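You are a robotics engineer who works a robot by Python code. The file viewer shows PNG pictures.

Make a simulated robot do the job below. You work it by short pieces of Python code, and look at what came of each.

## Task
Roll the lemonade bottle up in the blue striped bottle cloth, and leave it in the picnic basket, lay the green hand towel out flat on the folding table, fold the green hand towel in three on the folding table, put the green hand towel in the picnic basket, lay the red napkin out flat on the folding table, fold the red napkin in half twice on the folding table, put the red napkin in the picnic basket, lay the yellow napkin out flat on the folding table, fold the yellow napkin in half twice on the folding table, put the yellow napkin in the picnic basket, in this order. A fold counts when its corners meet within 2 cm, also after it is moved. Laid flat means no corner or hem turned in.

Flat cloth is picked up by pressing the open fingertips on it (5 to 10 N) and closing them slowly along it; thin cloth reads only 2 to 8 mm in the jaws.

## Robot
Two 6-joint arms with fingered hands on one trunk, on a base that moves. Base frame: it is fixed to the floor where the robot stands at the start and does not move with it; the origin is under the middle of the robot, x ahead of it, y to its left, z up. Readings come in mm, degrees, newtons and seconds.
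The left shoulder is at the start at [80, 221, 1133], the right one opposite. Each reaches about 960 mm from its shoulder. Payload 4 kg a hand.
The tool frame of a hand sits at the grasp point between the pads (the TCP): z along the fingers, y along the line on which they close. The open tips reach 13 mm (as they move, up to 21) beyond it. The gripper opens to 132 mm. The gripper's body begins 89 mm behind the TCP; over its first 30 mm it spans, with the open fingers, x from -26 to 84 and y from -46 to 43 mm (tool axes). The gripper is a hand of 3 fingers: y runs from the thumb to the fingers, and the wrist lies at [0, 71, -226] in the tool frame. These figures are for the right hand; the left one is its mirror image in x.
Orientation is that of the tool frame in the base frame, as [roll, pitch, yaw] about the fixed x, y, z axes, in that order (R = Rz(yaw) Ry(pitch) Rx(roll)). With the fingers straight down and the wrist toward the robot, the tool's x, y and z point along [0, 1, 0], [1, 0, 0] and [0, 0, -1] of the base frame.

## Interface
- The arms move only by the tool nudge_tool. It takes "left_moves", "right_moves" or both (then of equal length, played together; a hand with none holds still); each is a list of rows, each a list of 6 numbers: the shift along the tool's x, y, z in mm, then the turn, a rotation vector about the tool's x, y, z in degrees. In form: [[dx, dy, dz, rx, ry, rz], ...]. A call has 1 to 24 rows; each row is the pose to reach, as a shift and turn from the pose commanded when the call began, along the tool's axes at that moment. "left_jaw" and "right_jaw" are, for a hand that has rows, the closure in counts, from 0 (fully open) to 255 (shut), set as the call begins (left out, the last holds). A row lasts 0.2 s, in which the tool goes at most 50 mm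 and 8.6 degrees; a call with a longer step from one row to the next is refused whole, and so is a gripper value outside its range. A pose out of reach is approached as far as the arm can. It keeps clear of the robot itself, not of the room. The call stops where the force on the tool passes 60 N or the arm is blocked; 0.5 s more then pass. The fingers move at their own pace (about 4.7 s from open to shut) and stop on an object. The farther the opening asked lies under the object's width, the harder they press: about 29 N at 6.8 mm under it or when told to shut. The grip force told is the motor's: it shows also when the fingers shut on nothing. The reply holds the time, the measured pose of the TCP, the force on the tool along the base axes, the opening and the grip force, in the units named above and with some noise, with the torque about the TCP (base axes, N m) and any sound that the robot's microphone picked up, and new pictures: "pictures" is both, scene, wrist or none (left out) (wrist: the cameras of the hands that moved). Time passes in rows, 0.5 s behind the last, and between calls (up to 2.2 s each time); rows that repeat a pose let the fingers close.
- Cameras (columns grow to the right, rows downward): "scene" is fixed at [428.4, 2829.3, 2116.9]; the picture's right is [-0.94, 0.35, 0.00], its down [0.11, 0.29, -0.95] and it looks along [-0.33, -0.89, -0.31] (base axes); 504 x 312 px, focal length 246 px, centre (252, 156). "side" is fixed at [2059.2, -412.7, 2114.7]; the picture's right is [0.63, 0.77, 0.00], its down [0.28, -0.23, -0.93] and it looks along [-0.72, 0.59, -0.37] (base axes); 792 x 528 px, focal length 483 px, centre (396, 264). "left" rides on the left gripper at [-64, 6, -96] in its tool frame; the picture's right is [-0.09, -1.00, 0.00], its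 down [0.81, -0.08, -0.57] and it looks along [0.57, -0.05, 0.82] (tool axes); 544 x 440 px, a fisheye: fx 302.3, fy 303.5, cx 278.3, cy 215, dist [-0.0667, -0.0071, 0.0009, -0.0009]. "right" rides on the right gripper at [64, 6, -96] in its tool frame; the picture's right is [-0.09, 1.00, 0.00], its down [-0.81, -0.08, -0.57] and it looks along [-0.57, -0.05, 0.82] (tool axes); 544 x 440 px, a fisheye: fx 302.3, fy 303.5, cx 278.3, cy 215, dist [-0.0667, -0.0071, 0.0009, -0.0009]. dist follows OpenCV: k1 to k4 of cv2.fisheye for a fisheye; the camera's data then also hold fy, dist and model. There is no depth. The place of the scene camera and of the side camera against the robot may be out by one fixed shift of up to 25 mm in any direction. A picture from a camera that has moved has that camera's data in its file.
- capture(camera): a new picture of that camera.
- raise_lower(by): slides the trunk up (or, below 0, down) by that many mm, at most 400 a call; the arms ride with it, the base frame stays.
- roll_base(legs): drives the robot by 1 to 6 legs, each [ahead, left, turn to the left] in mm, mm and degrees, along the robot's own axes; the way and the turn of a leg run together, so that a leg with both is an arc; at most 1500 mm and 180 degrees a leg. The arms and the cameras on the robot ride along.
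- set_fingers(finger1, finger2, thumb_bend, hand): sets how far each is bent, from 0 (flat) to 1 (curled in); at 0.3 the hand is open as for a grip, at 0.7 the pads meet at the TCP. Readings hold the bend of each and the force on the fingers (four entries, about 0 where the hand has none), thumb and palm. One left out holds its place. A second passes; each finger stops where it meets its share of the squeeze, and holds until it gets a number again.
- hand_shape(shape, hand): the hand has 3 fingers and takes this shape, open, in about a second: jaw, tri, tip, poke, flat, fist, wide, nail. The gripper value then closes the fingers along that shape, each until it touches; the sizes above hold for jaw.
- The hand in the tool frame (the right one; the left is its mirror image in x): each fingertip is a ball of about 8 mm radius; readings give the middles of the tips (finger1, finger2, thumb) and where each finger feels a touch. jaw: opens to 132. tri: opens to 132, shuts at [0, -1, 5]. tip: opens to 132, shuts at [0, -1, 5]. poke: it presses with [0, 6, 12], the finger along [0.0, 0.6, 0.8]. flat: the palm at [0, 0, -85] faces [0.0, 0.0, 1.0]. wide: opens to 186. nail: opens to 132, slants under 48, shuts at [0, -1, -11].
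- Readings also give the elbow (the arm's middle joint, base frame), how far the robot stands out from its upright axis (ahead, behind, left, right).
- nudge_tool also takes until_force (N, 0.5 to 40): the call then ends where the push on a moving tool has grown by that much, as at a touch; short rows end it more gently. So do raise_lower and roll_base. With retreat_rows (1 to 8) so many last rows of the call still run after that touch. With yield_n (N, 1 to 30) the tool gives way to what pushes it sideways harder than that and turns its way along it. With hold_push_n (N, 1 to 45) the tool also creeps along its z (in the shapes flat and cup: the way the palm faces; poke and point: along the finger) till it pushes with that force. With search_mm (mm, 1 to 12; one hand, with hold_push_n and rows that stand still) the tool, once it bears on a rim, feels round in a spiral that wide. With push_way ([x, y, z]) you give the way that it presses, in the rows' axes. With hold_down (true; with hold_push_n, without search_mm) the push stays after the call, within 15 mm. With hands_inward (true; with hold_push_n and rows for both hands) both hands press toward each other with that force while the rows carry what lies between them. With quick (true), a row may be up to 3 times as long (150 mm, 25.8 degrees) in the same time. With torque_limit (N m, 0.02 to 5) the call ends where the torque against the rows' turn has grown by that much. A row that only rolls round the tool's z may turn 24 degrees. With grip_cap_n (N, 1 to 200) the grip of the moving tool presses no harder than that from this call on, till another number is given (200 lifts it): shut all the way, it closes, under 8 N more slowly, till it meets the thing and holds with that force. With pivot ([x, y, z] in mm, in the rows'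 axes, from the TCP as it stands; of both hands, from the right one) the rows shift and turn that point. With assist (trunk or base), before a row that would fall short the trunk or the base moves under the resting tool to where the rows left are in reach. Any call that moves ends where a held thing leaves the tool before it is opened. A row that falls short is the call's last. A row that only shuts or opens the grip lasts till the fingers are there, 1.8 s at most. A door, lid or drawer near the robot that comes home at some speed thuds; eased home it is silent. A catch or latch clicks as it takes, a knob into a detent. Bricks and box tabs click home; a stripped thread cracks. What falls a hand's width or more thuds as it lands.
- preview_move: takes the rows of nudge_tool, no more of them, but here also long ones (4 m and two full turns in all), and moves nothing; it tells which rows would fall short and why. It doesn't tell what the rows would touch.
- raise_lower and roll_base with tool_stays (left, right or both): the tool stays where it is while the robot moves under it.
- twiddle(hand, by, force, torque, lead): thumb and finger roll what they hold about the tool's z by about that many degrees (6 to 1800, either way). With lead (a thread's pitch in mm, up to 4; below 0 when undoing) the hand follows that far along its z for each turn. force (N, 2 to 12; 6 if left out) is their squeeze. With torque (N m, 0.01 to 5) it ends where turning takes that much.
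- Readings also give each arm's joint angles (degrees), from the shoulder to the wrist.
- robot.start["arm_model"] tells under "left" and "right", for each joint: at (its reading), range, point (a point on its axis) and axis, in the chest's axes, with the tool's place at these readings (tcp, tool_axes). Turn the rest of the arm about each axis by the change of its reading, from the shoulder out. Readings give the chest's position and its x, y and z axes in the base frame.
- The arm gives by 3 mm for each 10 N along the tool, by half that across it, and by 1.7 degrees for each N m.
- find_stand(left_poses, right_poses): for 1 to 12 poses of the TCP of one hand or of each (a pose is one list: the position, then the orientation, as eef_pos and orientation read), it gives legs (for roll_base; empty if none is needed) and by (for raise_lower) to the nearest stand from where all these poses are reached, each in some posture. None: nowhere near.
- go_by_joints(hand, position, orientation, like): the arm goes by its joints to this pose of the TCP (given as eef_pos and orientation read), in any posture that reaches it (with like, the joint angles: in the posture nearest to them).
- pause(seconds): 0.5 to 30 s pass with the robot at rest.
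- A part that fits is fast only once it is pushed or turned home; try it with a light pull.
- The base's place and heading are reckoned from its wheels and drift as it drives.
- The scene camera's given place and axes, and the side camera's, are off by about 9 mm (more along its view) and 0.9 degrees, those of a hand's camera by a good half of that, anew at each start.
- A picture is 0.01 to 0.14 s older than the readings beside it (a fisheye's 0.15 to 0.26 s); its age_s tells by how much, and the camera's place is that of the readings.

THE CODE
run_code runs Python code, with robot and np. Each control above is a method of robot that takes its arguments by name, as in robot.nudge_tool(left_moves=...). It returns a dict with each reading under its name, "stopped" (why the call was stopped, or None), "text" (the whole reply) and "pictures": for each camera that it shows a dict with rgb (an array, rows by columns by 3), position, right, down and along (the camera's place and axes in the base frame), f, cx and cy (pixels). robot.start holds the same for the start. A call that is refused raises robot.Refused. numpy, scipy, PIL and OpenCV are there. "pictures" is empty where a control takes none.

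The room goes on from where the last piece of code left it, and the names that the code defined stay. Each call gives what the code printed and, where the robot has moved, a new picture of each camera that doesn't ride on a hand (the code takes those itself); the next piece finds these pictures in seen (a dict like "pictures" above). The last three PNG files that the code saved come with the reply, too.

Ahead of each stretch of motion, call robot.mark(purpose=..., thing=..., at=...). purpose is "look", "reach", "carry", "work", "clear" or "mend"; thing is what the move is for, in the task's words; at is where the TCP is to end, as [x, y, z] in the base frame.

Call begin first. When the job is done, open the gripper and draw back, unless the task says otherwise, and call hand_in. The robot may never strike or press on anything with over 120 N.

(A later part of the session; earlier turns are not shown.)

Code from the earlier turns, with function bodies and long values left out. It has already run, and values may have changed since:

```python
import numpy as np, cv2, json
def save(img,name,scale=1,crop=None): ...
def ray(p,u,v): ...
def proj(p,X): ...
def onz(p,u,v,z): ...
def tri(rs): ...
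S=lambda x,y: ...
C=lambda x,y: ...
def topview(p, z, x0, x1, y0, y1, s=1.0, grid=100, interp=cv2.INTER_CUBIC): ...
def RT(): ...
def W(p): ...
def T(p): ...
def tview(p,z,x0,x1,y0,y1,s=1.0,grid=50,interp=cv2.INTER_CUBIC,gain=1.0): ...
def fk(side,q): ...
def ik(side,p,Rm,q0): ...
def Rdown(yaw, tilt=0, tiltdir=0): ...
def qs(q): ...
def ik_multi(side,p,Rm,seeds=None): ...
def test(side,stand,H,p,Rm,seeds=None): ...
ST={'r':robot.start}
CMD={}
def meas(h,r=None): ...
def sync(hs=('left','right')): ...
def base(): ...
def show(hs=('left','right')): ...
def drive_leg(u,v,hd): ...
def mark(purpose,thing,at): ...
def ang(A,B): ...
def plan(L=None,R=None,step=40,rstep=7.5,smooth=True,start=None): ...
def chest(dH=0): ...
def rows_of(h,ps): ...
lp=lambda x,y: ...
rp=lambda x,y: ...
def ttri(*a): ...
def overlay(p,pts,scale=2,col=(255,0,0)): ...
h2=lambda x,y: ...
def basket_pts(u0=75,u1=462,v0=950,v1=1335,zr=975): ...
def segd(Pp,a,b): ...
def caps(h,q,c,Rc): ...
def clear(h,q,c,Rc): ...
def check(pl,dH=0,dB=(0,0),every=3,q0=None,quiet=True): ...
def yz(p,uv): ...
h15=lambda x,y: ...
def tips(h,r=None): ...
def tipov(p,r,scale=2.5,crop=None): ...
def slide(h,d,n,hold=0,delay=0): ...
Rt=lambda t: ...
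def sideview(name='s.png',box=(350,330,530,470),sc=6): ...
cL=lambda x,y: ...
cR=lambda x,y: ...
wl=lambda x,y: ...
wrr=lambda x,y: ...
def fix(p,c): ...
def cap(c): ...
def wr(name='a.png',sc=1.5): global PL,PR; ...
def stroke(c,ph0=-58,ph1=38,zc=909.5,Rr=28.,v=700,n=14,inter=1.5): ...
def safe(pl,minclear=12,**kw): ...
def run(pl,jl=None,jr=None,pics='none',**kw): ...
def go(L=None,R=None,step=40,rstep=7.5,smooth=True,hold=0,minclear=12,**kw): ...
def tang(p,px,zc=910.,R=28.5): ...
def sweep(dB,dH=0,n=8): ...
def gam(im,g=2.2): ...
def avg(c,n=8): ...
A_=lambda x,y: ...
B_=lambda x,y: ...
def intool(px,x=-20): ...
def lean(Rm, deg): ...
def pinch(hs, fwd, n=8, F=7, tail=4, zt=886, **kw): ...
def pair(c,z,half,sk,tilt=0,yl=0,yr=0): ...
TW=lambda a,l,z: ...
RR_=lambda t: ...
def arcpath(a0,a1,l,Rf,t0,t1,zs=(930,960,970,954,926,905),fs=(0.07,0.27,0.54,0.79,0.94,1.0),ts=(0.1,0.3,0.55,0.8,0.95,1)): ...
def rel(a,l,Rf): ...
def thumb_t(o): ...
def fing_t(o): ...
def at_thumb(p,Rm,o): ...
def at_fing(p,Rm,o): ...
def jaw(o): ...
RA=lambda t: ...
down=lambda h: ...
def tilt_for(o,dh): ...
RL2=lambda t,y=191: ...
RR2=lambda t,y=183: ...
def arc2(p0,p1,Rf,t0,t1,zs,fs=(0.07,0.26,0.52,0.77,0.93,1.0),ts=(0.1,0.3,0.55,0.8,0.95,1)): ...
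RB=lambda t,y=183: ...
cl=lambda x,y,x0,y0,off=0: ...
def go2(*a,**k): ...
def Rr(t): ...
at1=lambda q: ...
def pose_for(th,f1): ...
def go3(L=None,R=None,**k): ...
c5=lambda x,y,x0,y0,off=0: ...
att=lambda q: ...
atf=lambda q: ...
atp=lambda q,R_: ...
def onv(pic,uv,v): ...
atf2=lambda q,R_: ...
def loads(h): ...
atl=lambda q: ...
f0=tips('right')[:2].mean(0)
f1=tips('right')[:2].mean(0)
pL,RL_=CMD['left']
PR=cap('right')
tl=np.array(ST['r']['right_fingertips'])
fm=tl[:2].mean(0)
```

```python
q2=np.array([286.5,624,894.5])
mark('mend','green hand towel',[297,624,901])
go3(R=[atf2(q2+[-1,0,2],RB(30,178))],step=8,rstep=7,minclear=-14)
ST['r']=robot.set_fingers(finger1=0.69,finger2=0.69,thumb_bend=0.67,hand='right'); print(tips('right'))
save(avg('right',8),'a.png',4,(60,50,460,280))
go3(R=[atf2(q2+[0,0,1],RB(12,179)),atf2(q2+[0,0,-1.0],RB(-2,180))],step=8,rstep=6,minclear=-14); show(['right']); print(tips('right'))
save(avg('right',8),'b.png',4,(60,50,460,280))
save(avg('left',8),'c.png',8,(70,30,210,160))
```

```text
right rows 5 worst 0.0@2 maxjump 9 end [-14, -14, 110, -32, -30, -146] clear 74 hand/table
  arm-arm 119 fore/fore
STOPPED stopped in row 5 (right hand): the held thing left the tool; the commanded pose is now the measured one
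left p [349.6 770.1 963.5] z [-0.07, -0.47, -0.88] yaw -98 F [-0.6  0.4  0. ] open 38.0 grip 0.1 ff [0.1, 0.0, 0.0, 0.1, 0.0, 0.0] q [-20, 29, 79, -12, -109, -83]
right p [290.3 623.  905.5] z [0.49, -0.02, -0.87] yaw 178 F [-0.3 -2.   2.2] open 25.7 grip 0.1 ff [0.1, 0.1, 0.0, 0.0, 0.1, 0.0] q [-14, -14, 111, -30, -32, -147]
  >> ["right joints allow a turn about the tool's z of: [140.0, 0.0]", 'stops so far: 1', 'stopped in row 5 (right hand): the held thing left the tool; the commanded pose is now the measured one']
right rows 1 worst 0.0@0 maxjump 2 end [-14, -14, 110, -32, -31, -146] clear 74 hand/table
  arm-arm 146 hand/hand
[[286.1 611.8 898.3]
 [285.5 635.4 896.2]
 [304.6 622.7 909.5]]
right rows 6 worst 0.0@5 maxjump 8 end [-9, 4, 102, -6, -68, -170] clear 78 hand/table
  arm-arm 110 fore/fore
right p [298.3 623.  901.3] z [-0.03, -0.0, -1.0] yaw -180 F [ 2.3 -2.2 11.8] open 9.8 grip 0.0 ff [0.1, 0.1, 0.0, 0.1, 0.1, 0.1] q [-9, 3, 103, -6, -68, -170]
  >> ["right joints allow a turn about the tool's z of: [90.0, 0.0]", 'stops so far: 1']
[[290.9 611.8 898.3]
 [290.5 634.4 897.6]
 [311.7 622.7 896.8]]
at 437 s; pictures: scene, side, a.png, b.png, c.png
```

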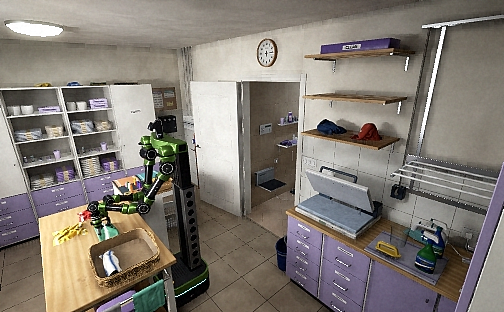

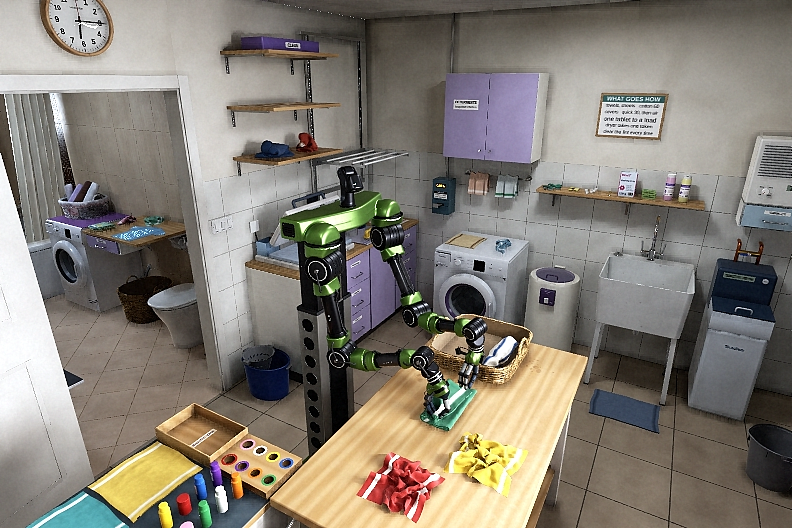

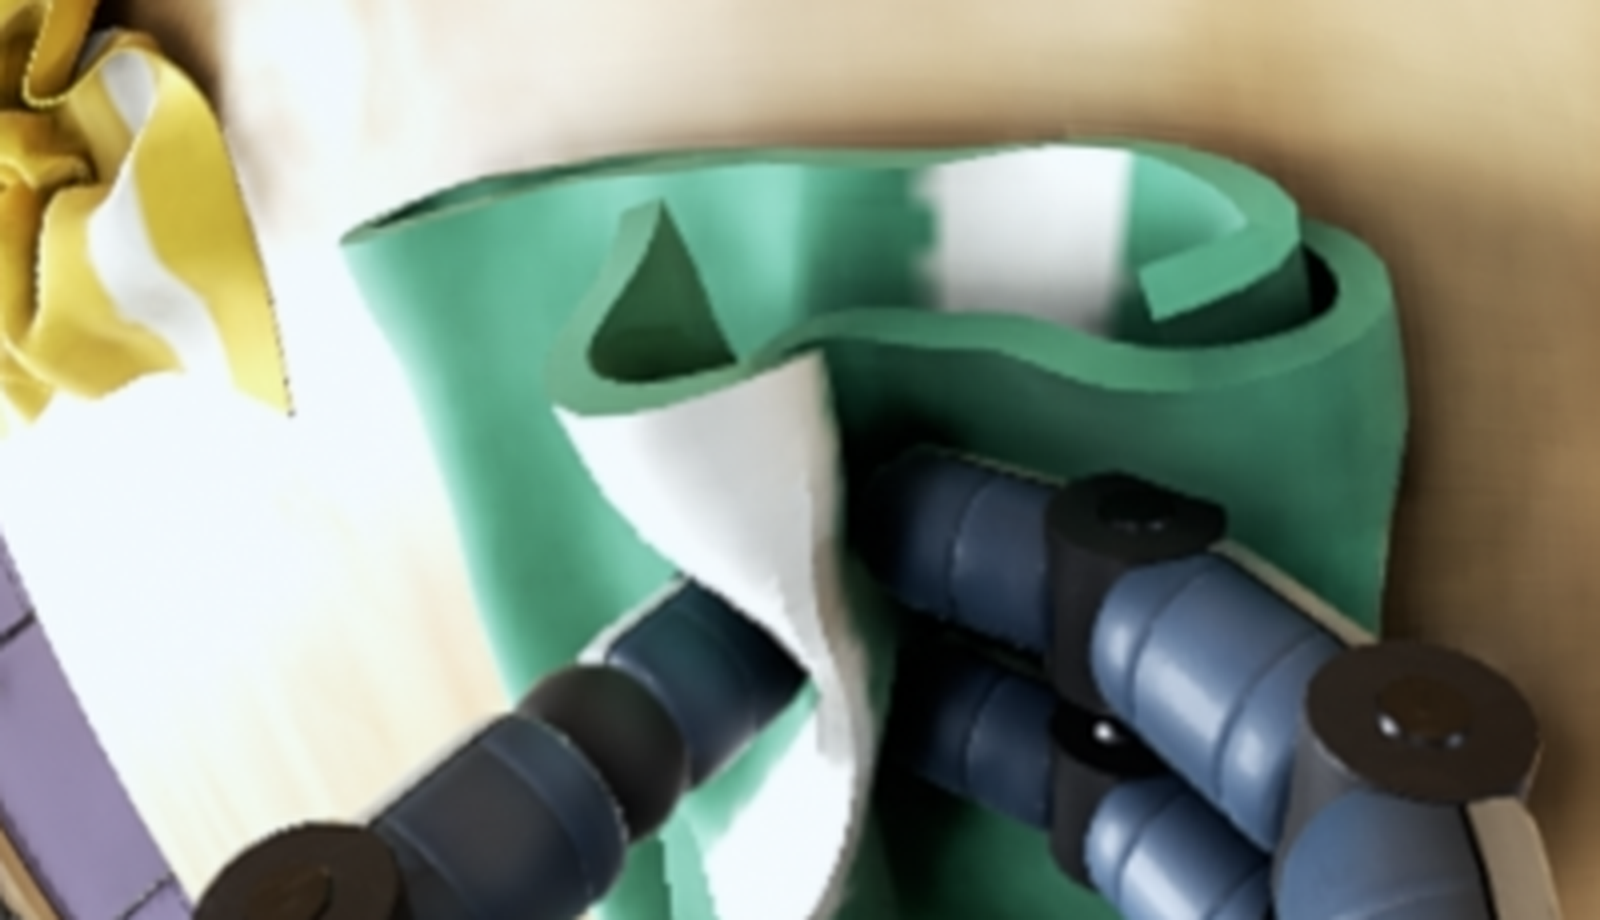

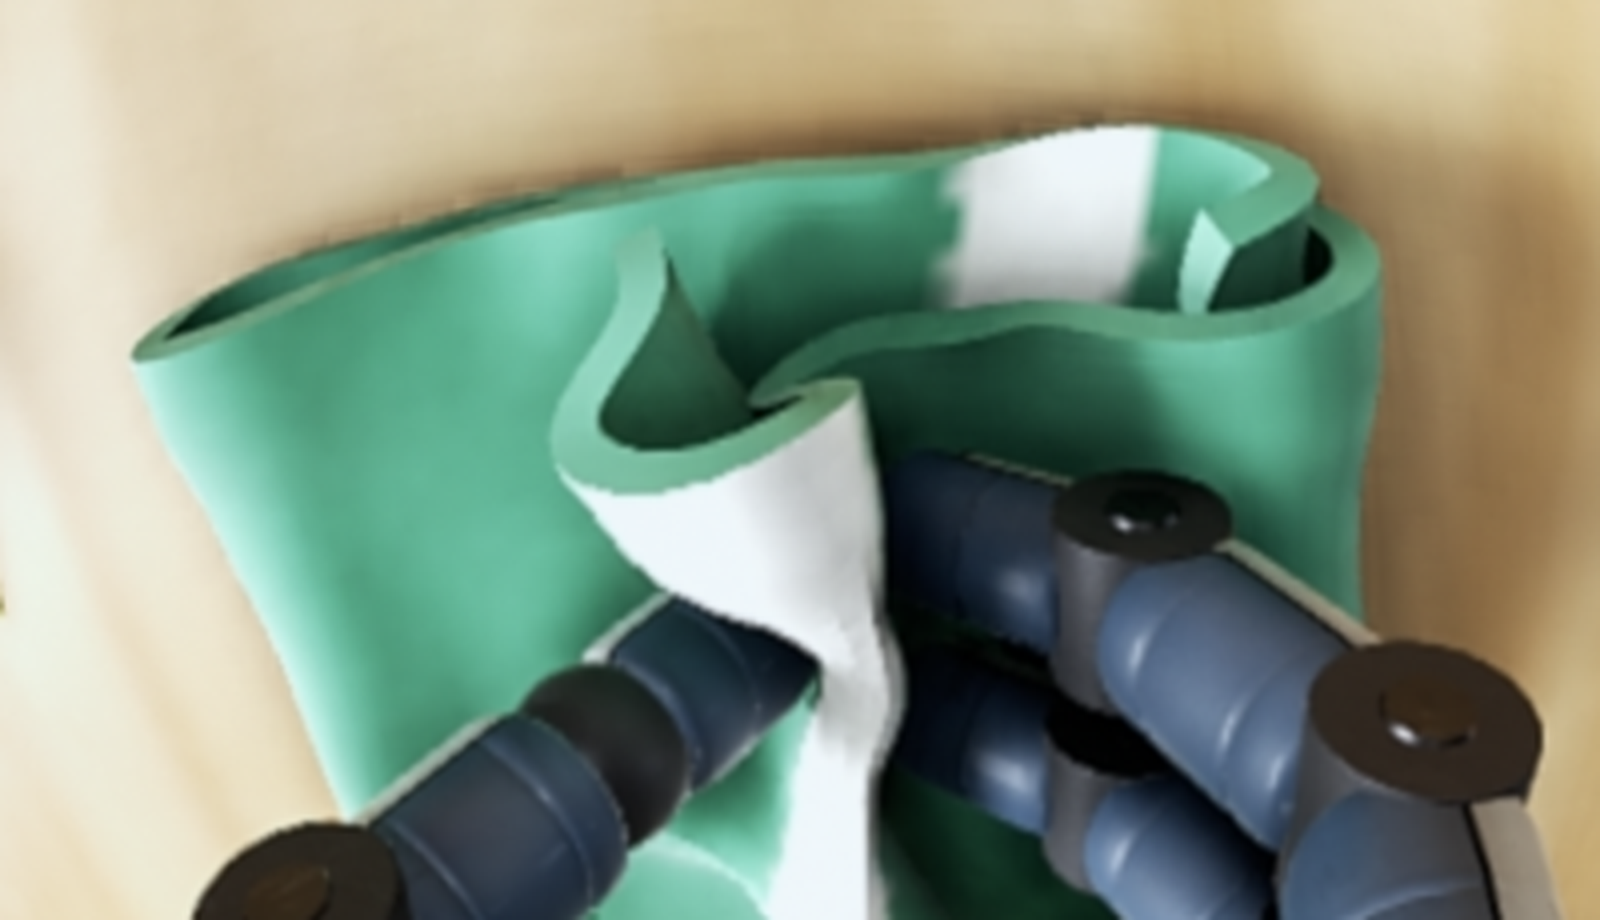

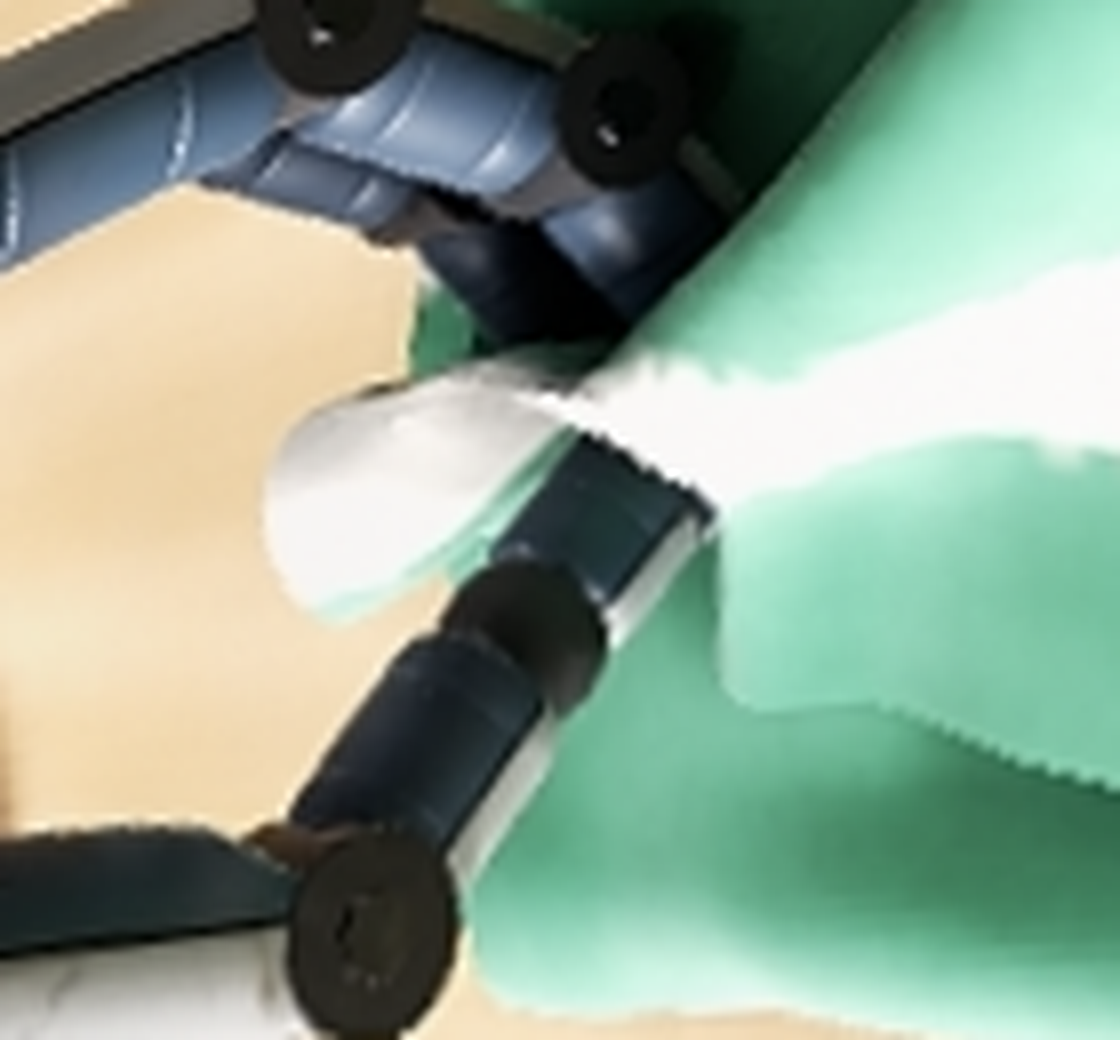

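```python
go3(R=[atf2(q2+[0,0,-2.0],RB(1.2,180))],step=3,rstep=4,minclear=-14); print(tips('right'))
ST['r']=robot.set_fingers(finger1=0.69,finger2=0.69,thumb_bend=0.47,hand='right'); show(['right']); print(tips('right'))
save(avg('right',8),'a.png',4,(60,50,460,280))
save(avg('left',8),'b.png',8,(70,30,210,160))
PR=cap('right')
save(tview(PR,893,200,410,550,720,3.5),'c.png')
```

```text
right rows 1 worst 0.0@0 maxjump 4 end [-10, 1, 104, -7, -65, -169] clear 82 hand/table
  arm-arm 113 fore/fore
[[290.  611.7 897.5]
 [289.7 634.3 896.8]
 [310.8 622.7 897.2]]
right p [296.  623.1 899.7] z [0.02, -0.0, -1.0] yaw -180 F [-1.4 -1.9 10.4] open 38.2 grip 0.0 ff [0.1, 0.0, 0.1, 0.1, 0.0, 0.0] q [-10, 1, 105, -7, -65, -170]
  >> ['stops so far: 1']
[[289.3 610.6 895.9]
 [289.6 635.4 895.8]
 [340.8 623.4 896.1]]
at 439 s; pictures: scene, side, a.png, b.png, c.png
```

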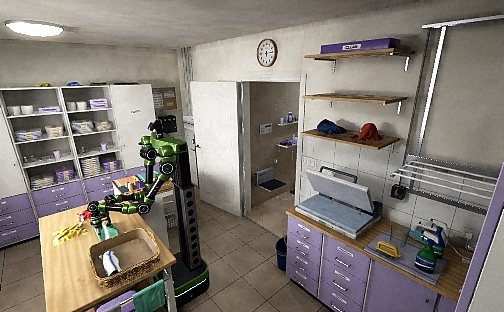

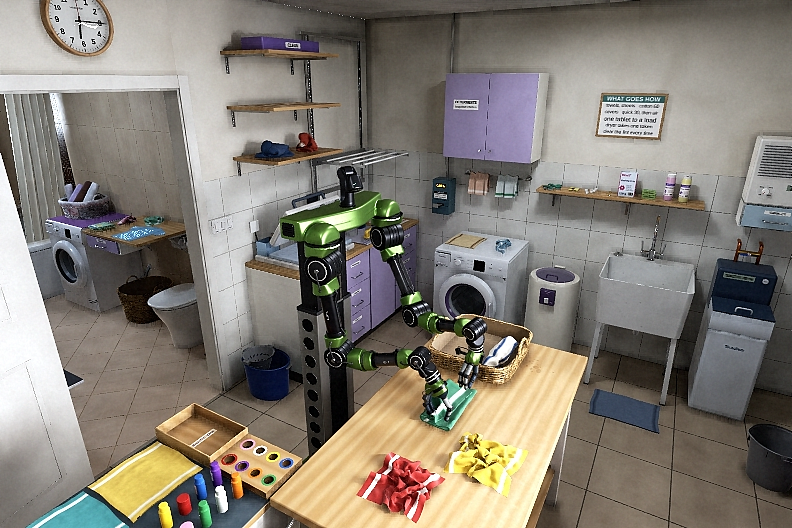

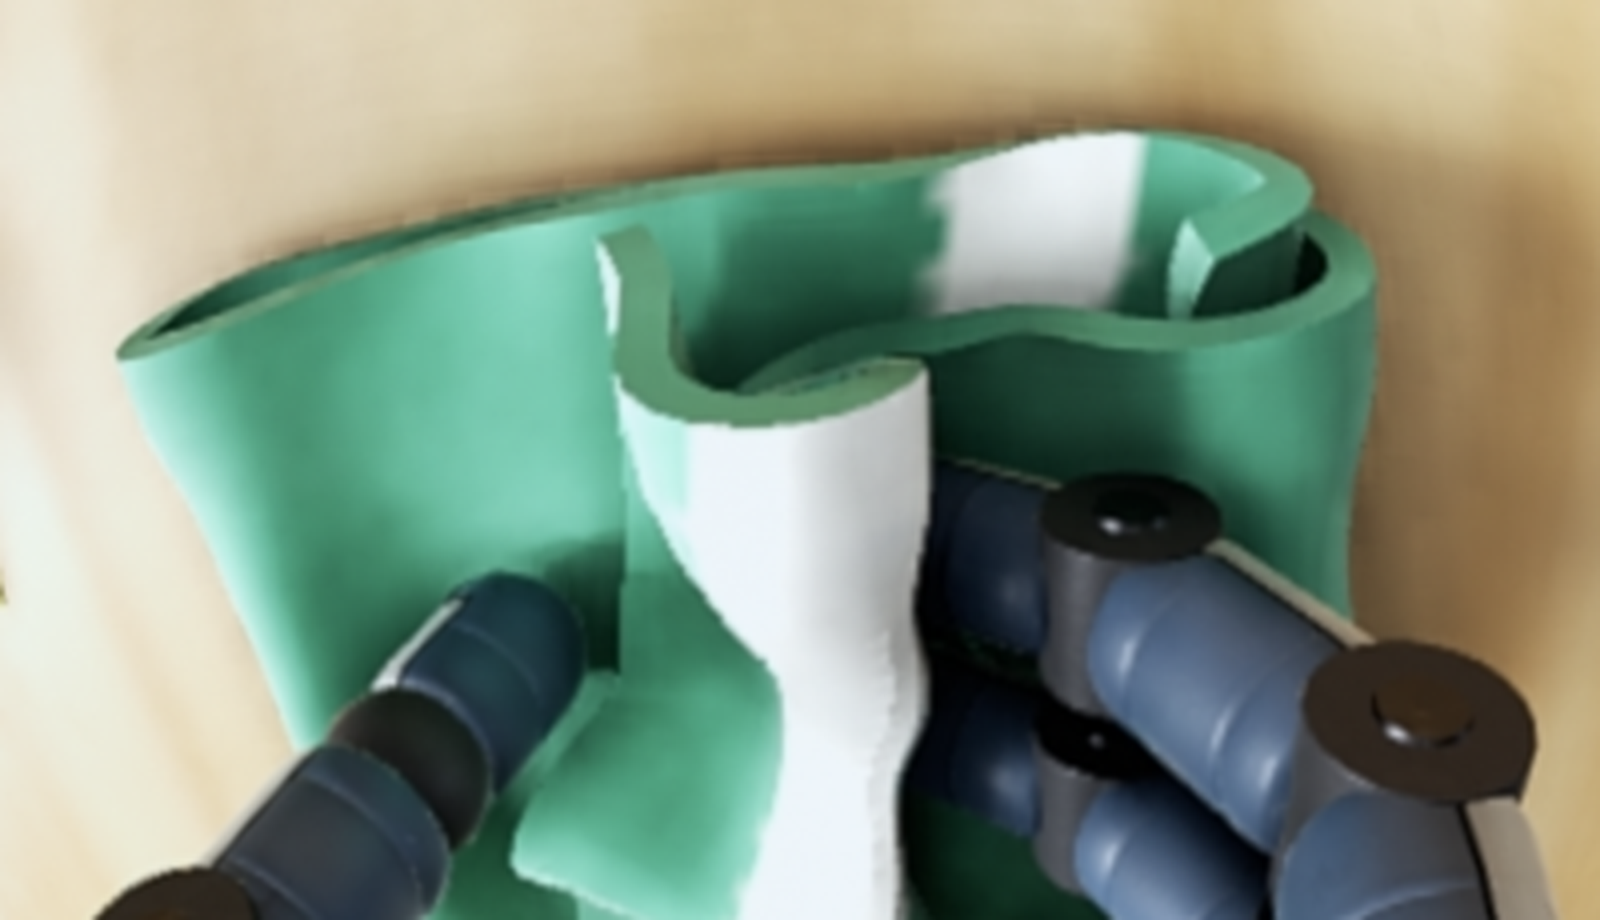

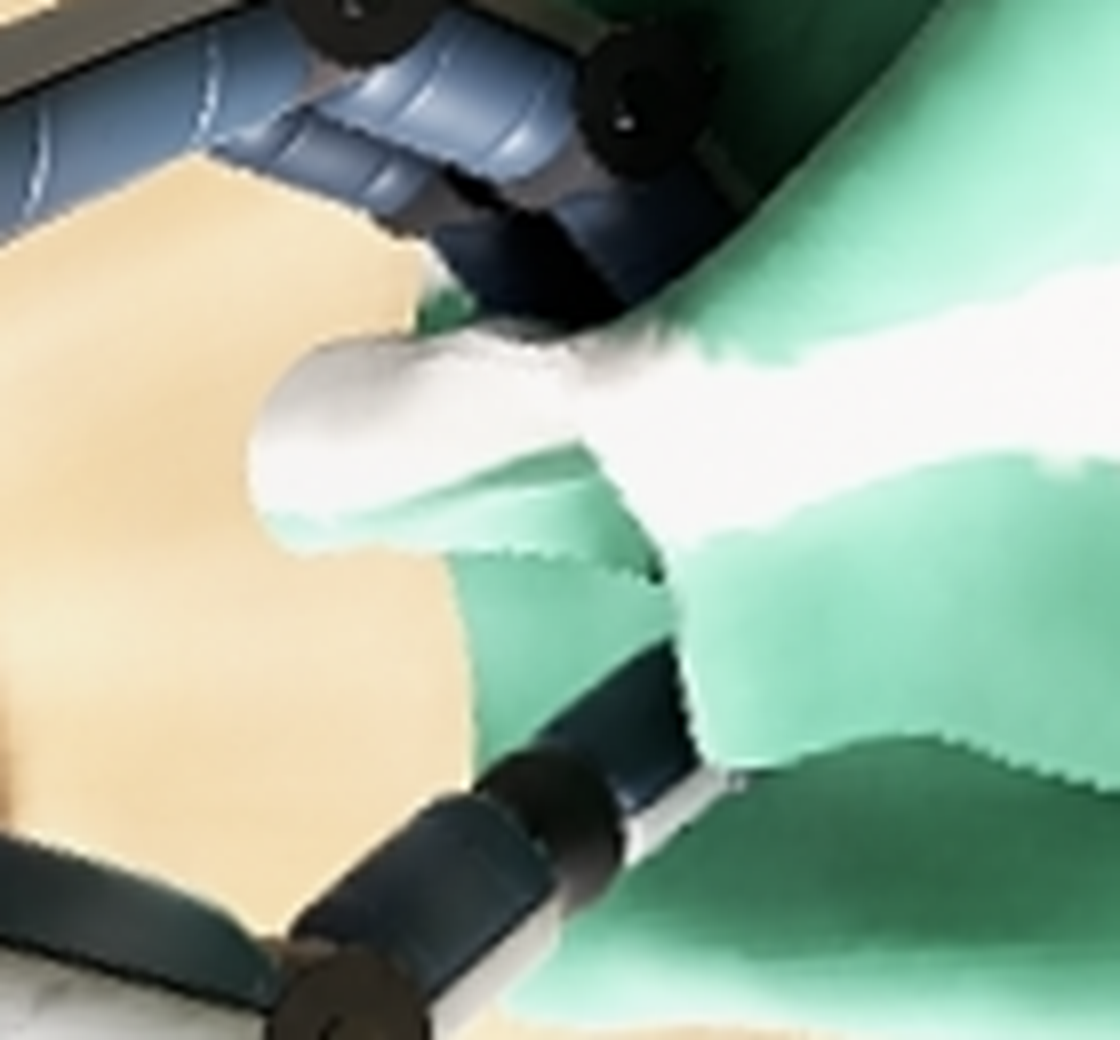

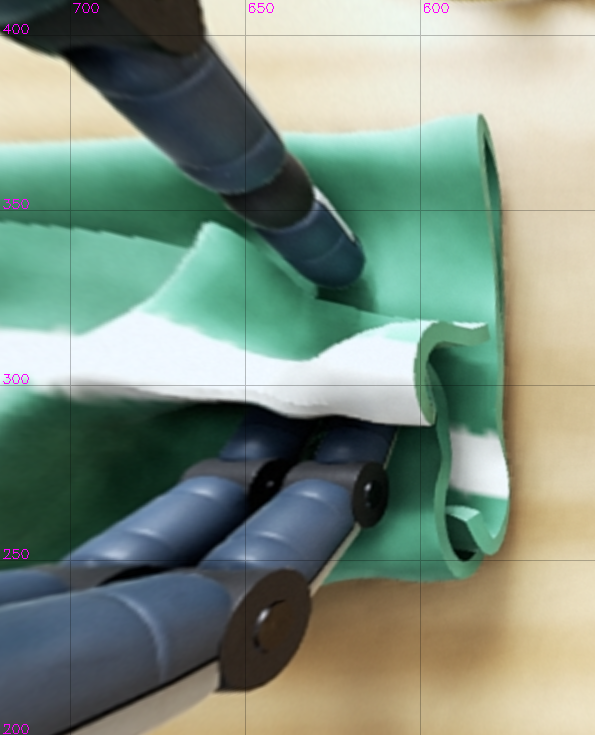

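```python
mark('mend','green hand towel',[280,626,906])
go3(R=[atf2((287,624,904),RB(8,179)),atf2((278,625,910),RB(18,179)),atf2((271,626,908),RB(26,179))],step=6,rstep=7,minclear=-14)
go3(R=[atf2((271,626,896.5),RB(28,179))],step=4,rstep=7,minclear=-14); show(['right']); print(tips('right'))
save(avg('right',8),'a.png',4,(60,50,460,280))
save(avg('left',8),'b.png',8,(70,30,210,160))
PR=cap('right')
save(tview(PR,893,200,410,550,720,3.5),'c.png')
```

```text
right rows 6 worst 0.0@4 maxjump 7 end [-14, -15, 114, -24, -37, -154] clear 88 hand/table
  arm-arm 115 fore/fore
STOPPED stopped in row 4 (right hand): the held thing left the tool; the commanded pose is now the measured one
left p [349.2 770.1 963.8] z [-0.07, -0.47, -0.88] yaw -98 F [-0.1  0.9  0. ] open 38.0 grip 0.1 ff [0.0, 0.0, 0.0, 0.0, 0.0, 0.0] q [-20, 28, 79, -12, -110, -83]
right p [290.7 623.6 912.8] z [0.24, -0.0, -0.97] yaw 179 F [ 0.7 -1.2 -1.3] open 42.1 grip 0.0 ff [0.0, 0.0, 0.1, 0.0, 0.1, 0.1] q [-12, -6, 112, -13, -53, -165]
  >> ["right joints allow a turn about the tool's z of: [100.0, 0.0]", 'stops so far: 1', 'stopped in row 4 (right hand): the held thing left the tool; the commanded pose is now the measured one']
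right rows 3 worst 0.0@2 maxjump 5 end [-14, -15, 114, -24, -37, -154] clear 89 hand/table
  arm-arm 133 hand/hand
right rows 3 worst 0.0@0 maxjump 2 end [-15, -16, 112, -28, -32, -150] clear 76 hand/table
  arm-arm 145 cam/hand
right p [277.3 625.4 905.6] z [0.47, -0.0, -0.88] yaw 179 F [-0.5 -1.4  3.1] open 41.4 grip 0.0 ff [0.0, 0.1, 0.1, 0.0, 0.0, 0.0] q [-14, -16, 113, -28, -33, -150]
  >> ["right joints allow a turn about the tool's z of: [130.0, -10.0]", 'stops so far: 1']
[[272.  613.8 897. ]
 [272.2 637.8 897.7]
 [320.1 624.2 924.5]]
at 443 s; pictures: scene, side, a.png, b.png, c.png
```

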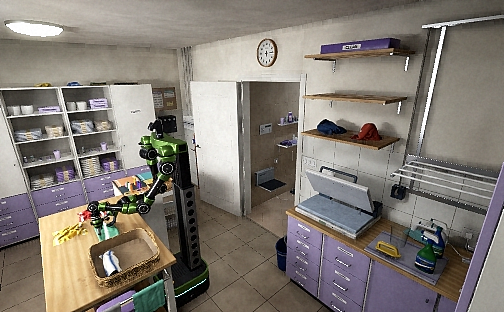

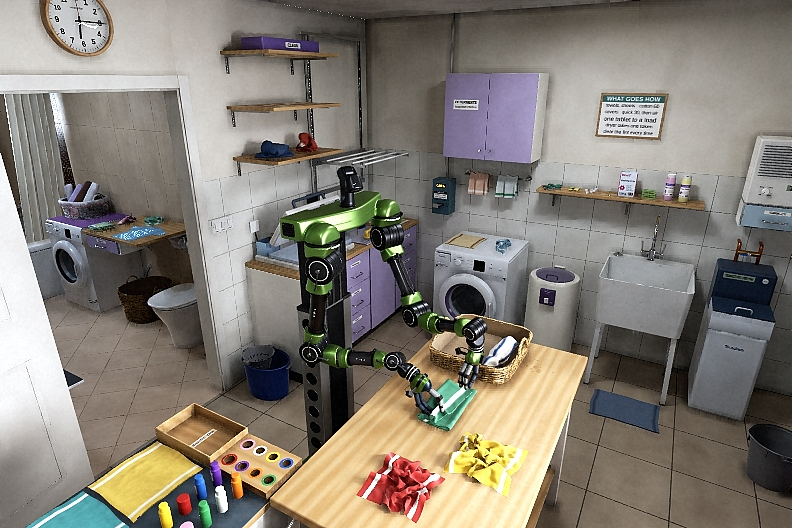

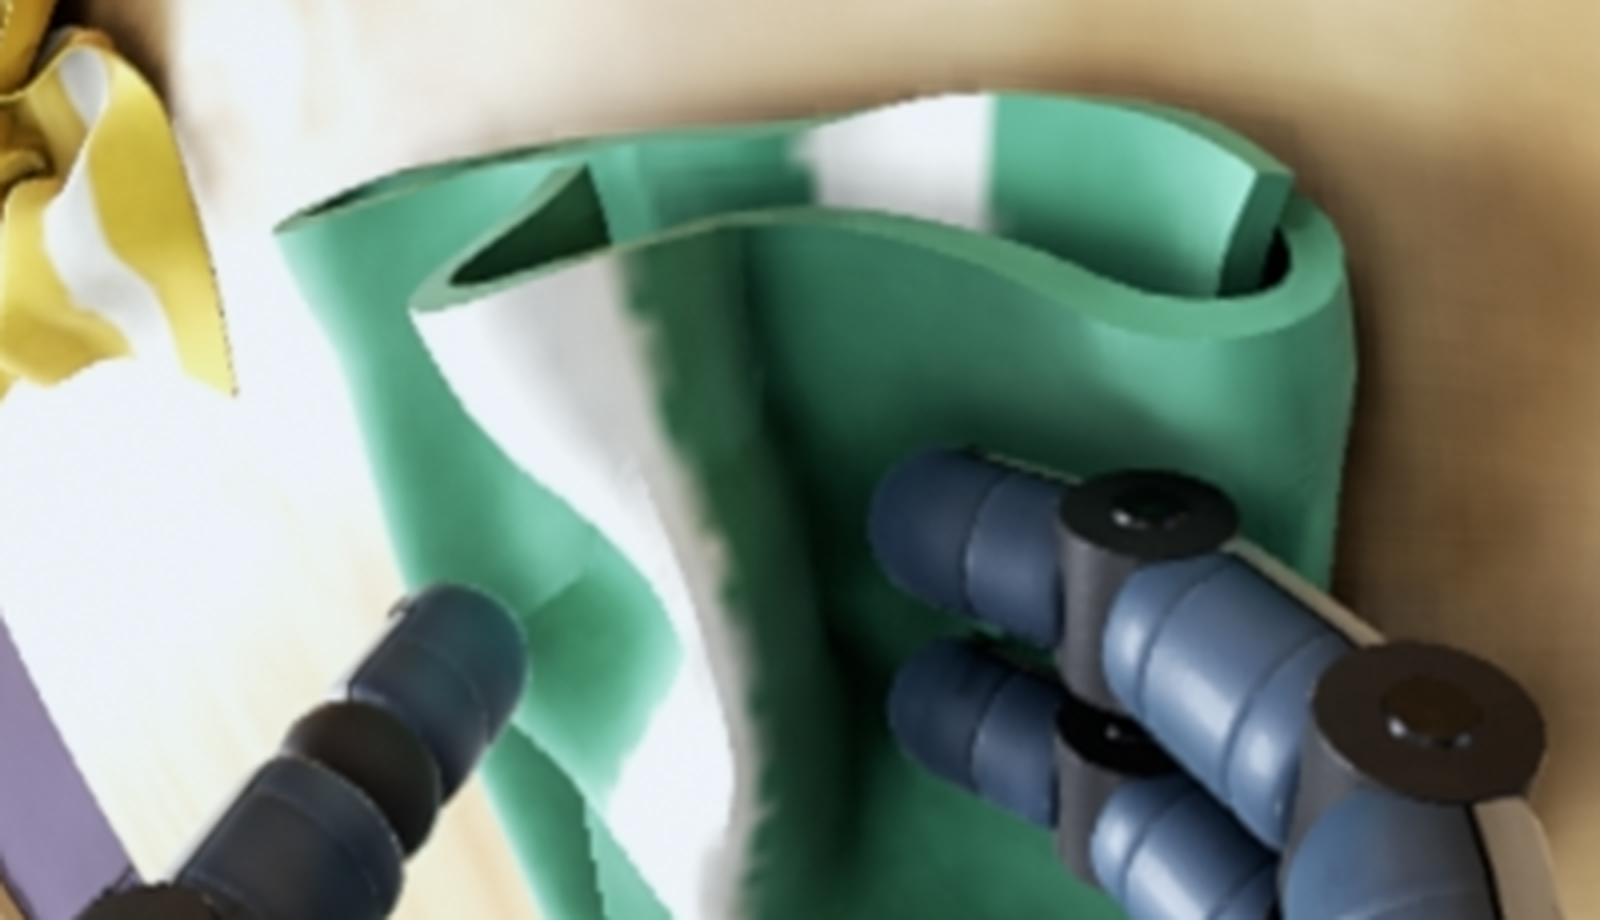

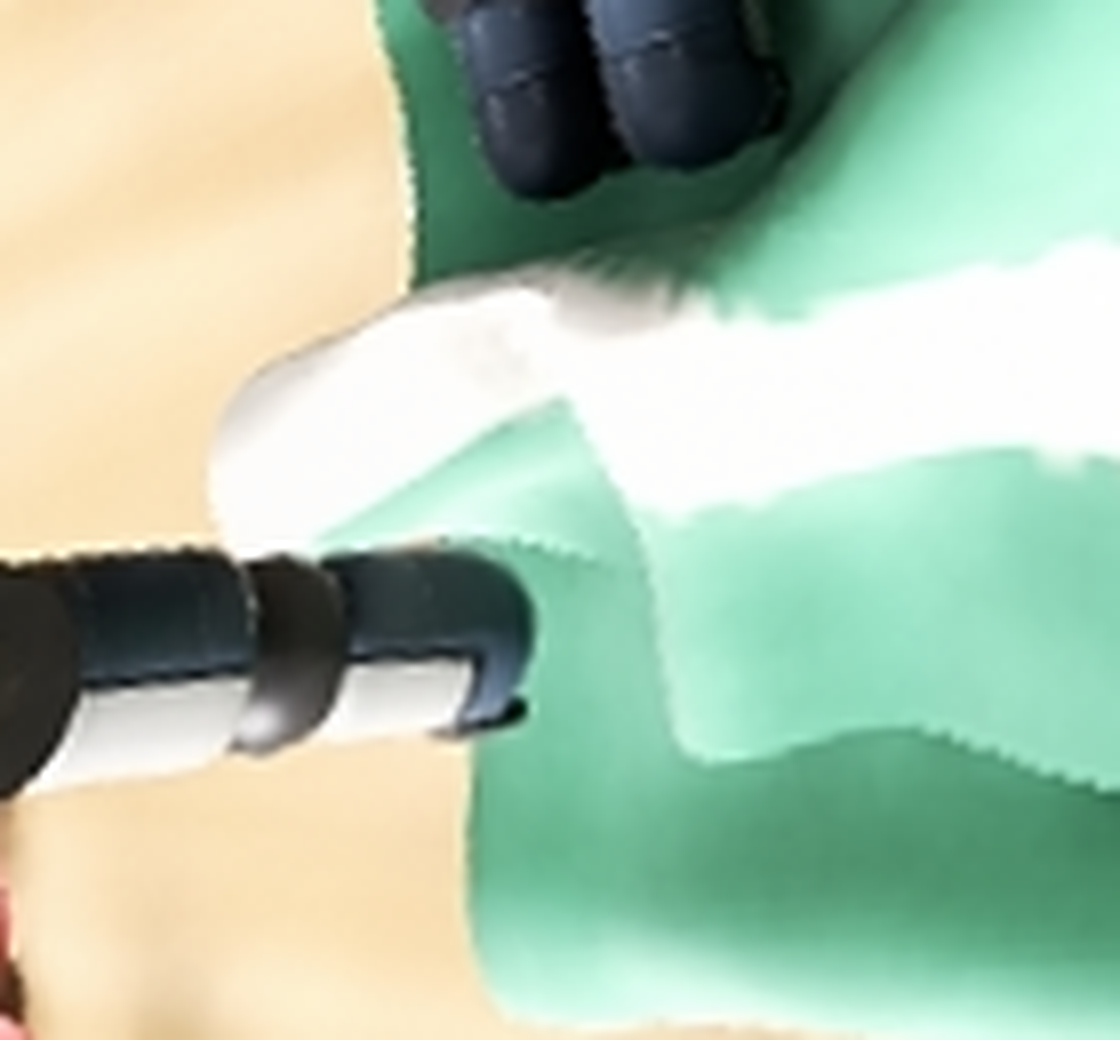

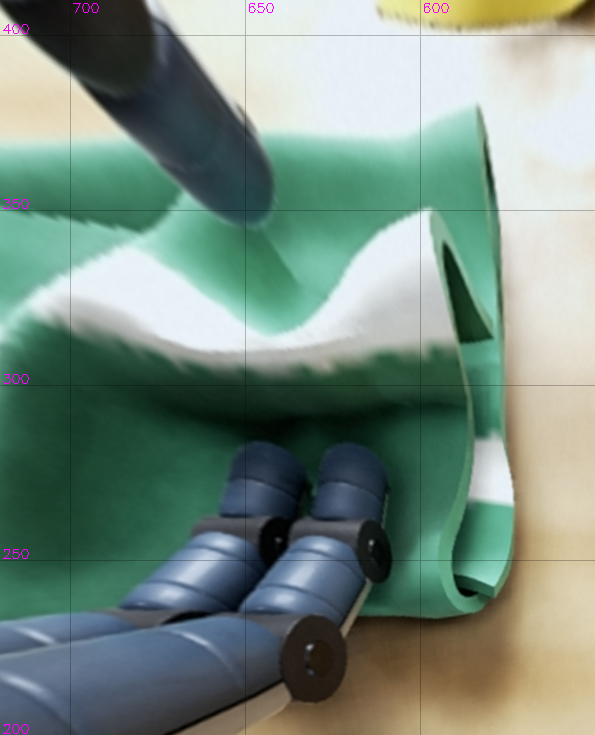

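```python
PL=cap('left')
def tray(pic,uv):
    o,d=ray(pic,*uv); return T(o),RT().T@d
o1,d1=tray(PL,(70+715/8,30+762/8))
o2=np.array([288,559,996.]); d2=np.array([58,102,-103.]); d2/=np.linalg.norm(d2)
print(tri([(o1,d1),(o2,d2)]))
for uv in [(70+640/8,30+570/8),(70+665/8,30+680/8),(70+690/8,30+750/8),(70+760/8,30+760/8),(70+900/8,30+730/8),(70+1100/8,30+785/8)]:
    o,d=tray(PL,uv); print([np.round(o+d*(z-o[2])/d[2]) for z in (893,900,907,914)])
save(avg('right',8),'a.png',5,(120,130,340,330))
sideview(box=(400,385,490,445),sc=12)
```

```text
(array([337.2, 645.4, 908.8]), [0.06604174263505813, 0.06604174263495964])
[array([321., 617., 893.]), array([320., 626., 900.]), array([319., 635., 907.]), array([317., 644., 914.])]
[array([334., 619., 893.]), array([332., 628., 900.]), array([330., 637., 907.]), array([328., 646., 914.])]
[array([341., 622., 893.]), array([339., 631., 900.]), array([337., 639., 907.]), array([334., 648., 914.])]
[array([342., 633., 893.]), array([340., 642., 900.]), array([337., 650., 907.]), array([335., 658., 914.])]
[array([338., 655., 893.]), array([336., 662., 900.]), array([334., 670., 907.]), array([332., 677., 914.])]
[array([342., 680., 893.]), array([340., 686., 900.]), array([338., 692., 907.]), array([335., 699., 914.])]
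at 443 s; pictures: a.png, s.png
```

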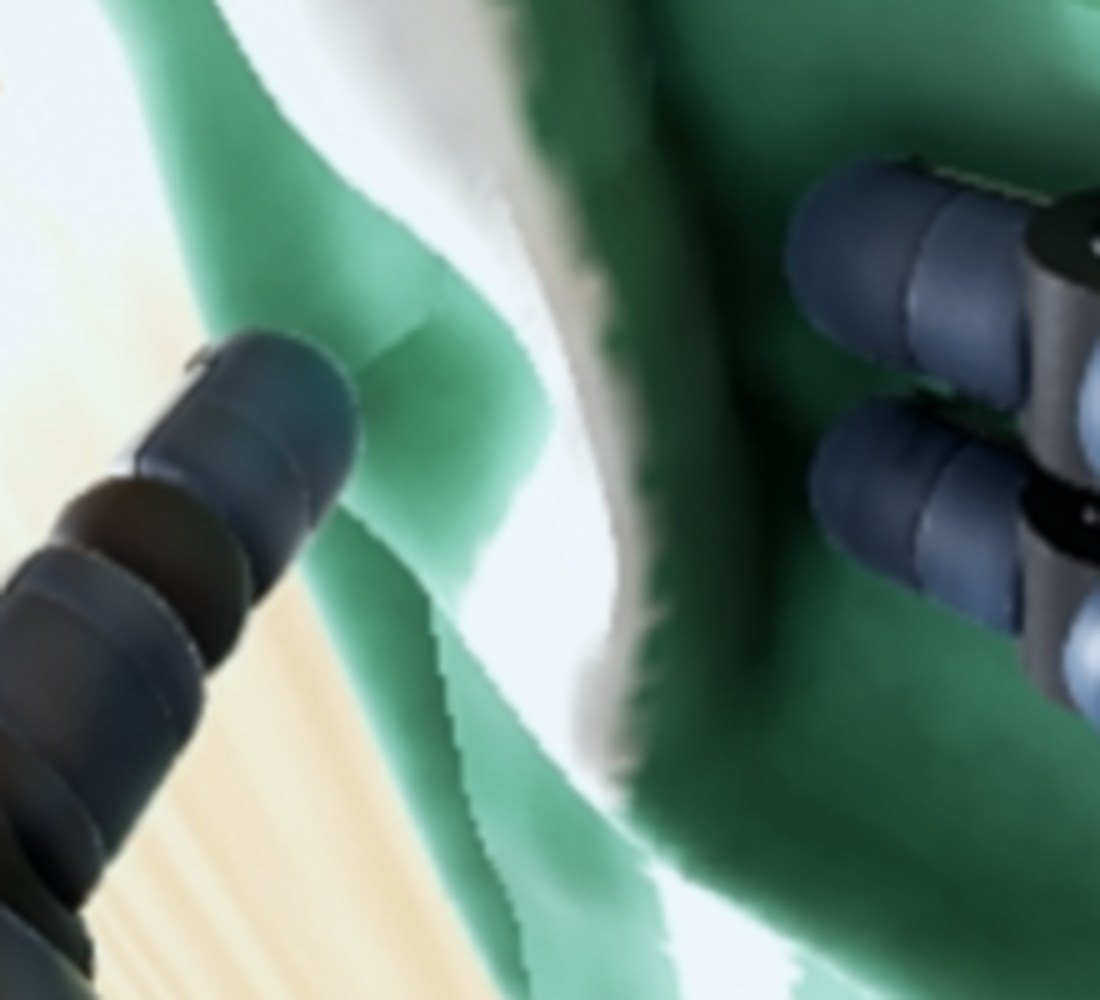

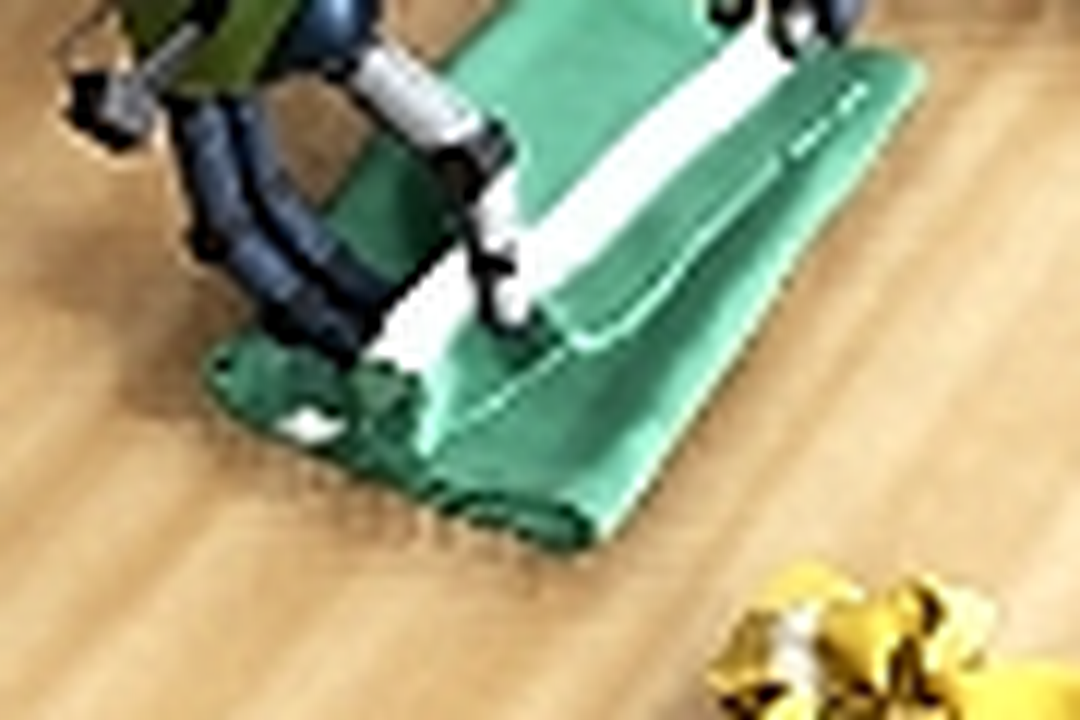

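```python
sync(['right']); p,Rm=CMD['right']
RS=RB(-20,173); th70=np.array([0,-9.5,4.0]); att=lambda q,R_:(np.array(q,float)-R_@th70,R_)
mark('mend','green hand towel',att((356,646,903),RS)[0])
pl=plan(R=[(p+[0,0,16],Rm),(p+[6,3,36],RB(20,178)),att((352,645,938),RB(-8,175))],step=[8,14,24]); check(pl)
check(plan(R=[att((356,646,915),RS),att((354,646,901),RS),att((312,644,899),RS)],start={'right':pl['right'][-1]}))
go3(R=[(p+[0,0,16],Rm),(p+[6,3,36],RB(20,178)),att((352,645,938),RB(-8,175))],step=[8,14,24],minclear=-14)
ST['r']=robot.set_fingers(finger1=0.35,finger2=0.35,thumb_bend=0.70,hand='right'); print(ST['r']['right_fingertips'])
PRh=cap('right'); save(avg('right',8),'a.png',3,(60,20,500,320))
save(tview(PRh,893,200,410,550,720,3.5),'c.png')
save(avg('left',8),'b.png',8,(70,30,210,160))
```

```text
right rows 8 worst 0.0@3 maxjump 9 end [-11, 16, 94, -9, -80, -165] clear 83 hand/table
  arm-arm 54 fore/fore
right rows 4 worst 0.0@3 maxjump 50 end [-10, 17, 88, -6, -85, -163] clear 84 hand/table
  arm-arm 49 fore/fore
right rows 8 worst 0.0@3 maxjump 9 end [-11, 16, 94, -9, -80, -165] clear 83 hand/table
  arm-arm 54 fore/fore
[[12.5, 61.2, 6.7], [-12.5, 59.9, 6.8], [-0.2, -9.4, 4.5]]
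at 447 s; pictures: scene, side, a.png, c.png, b.png
```

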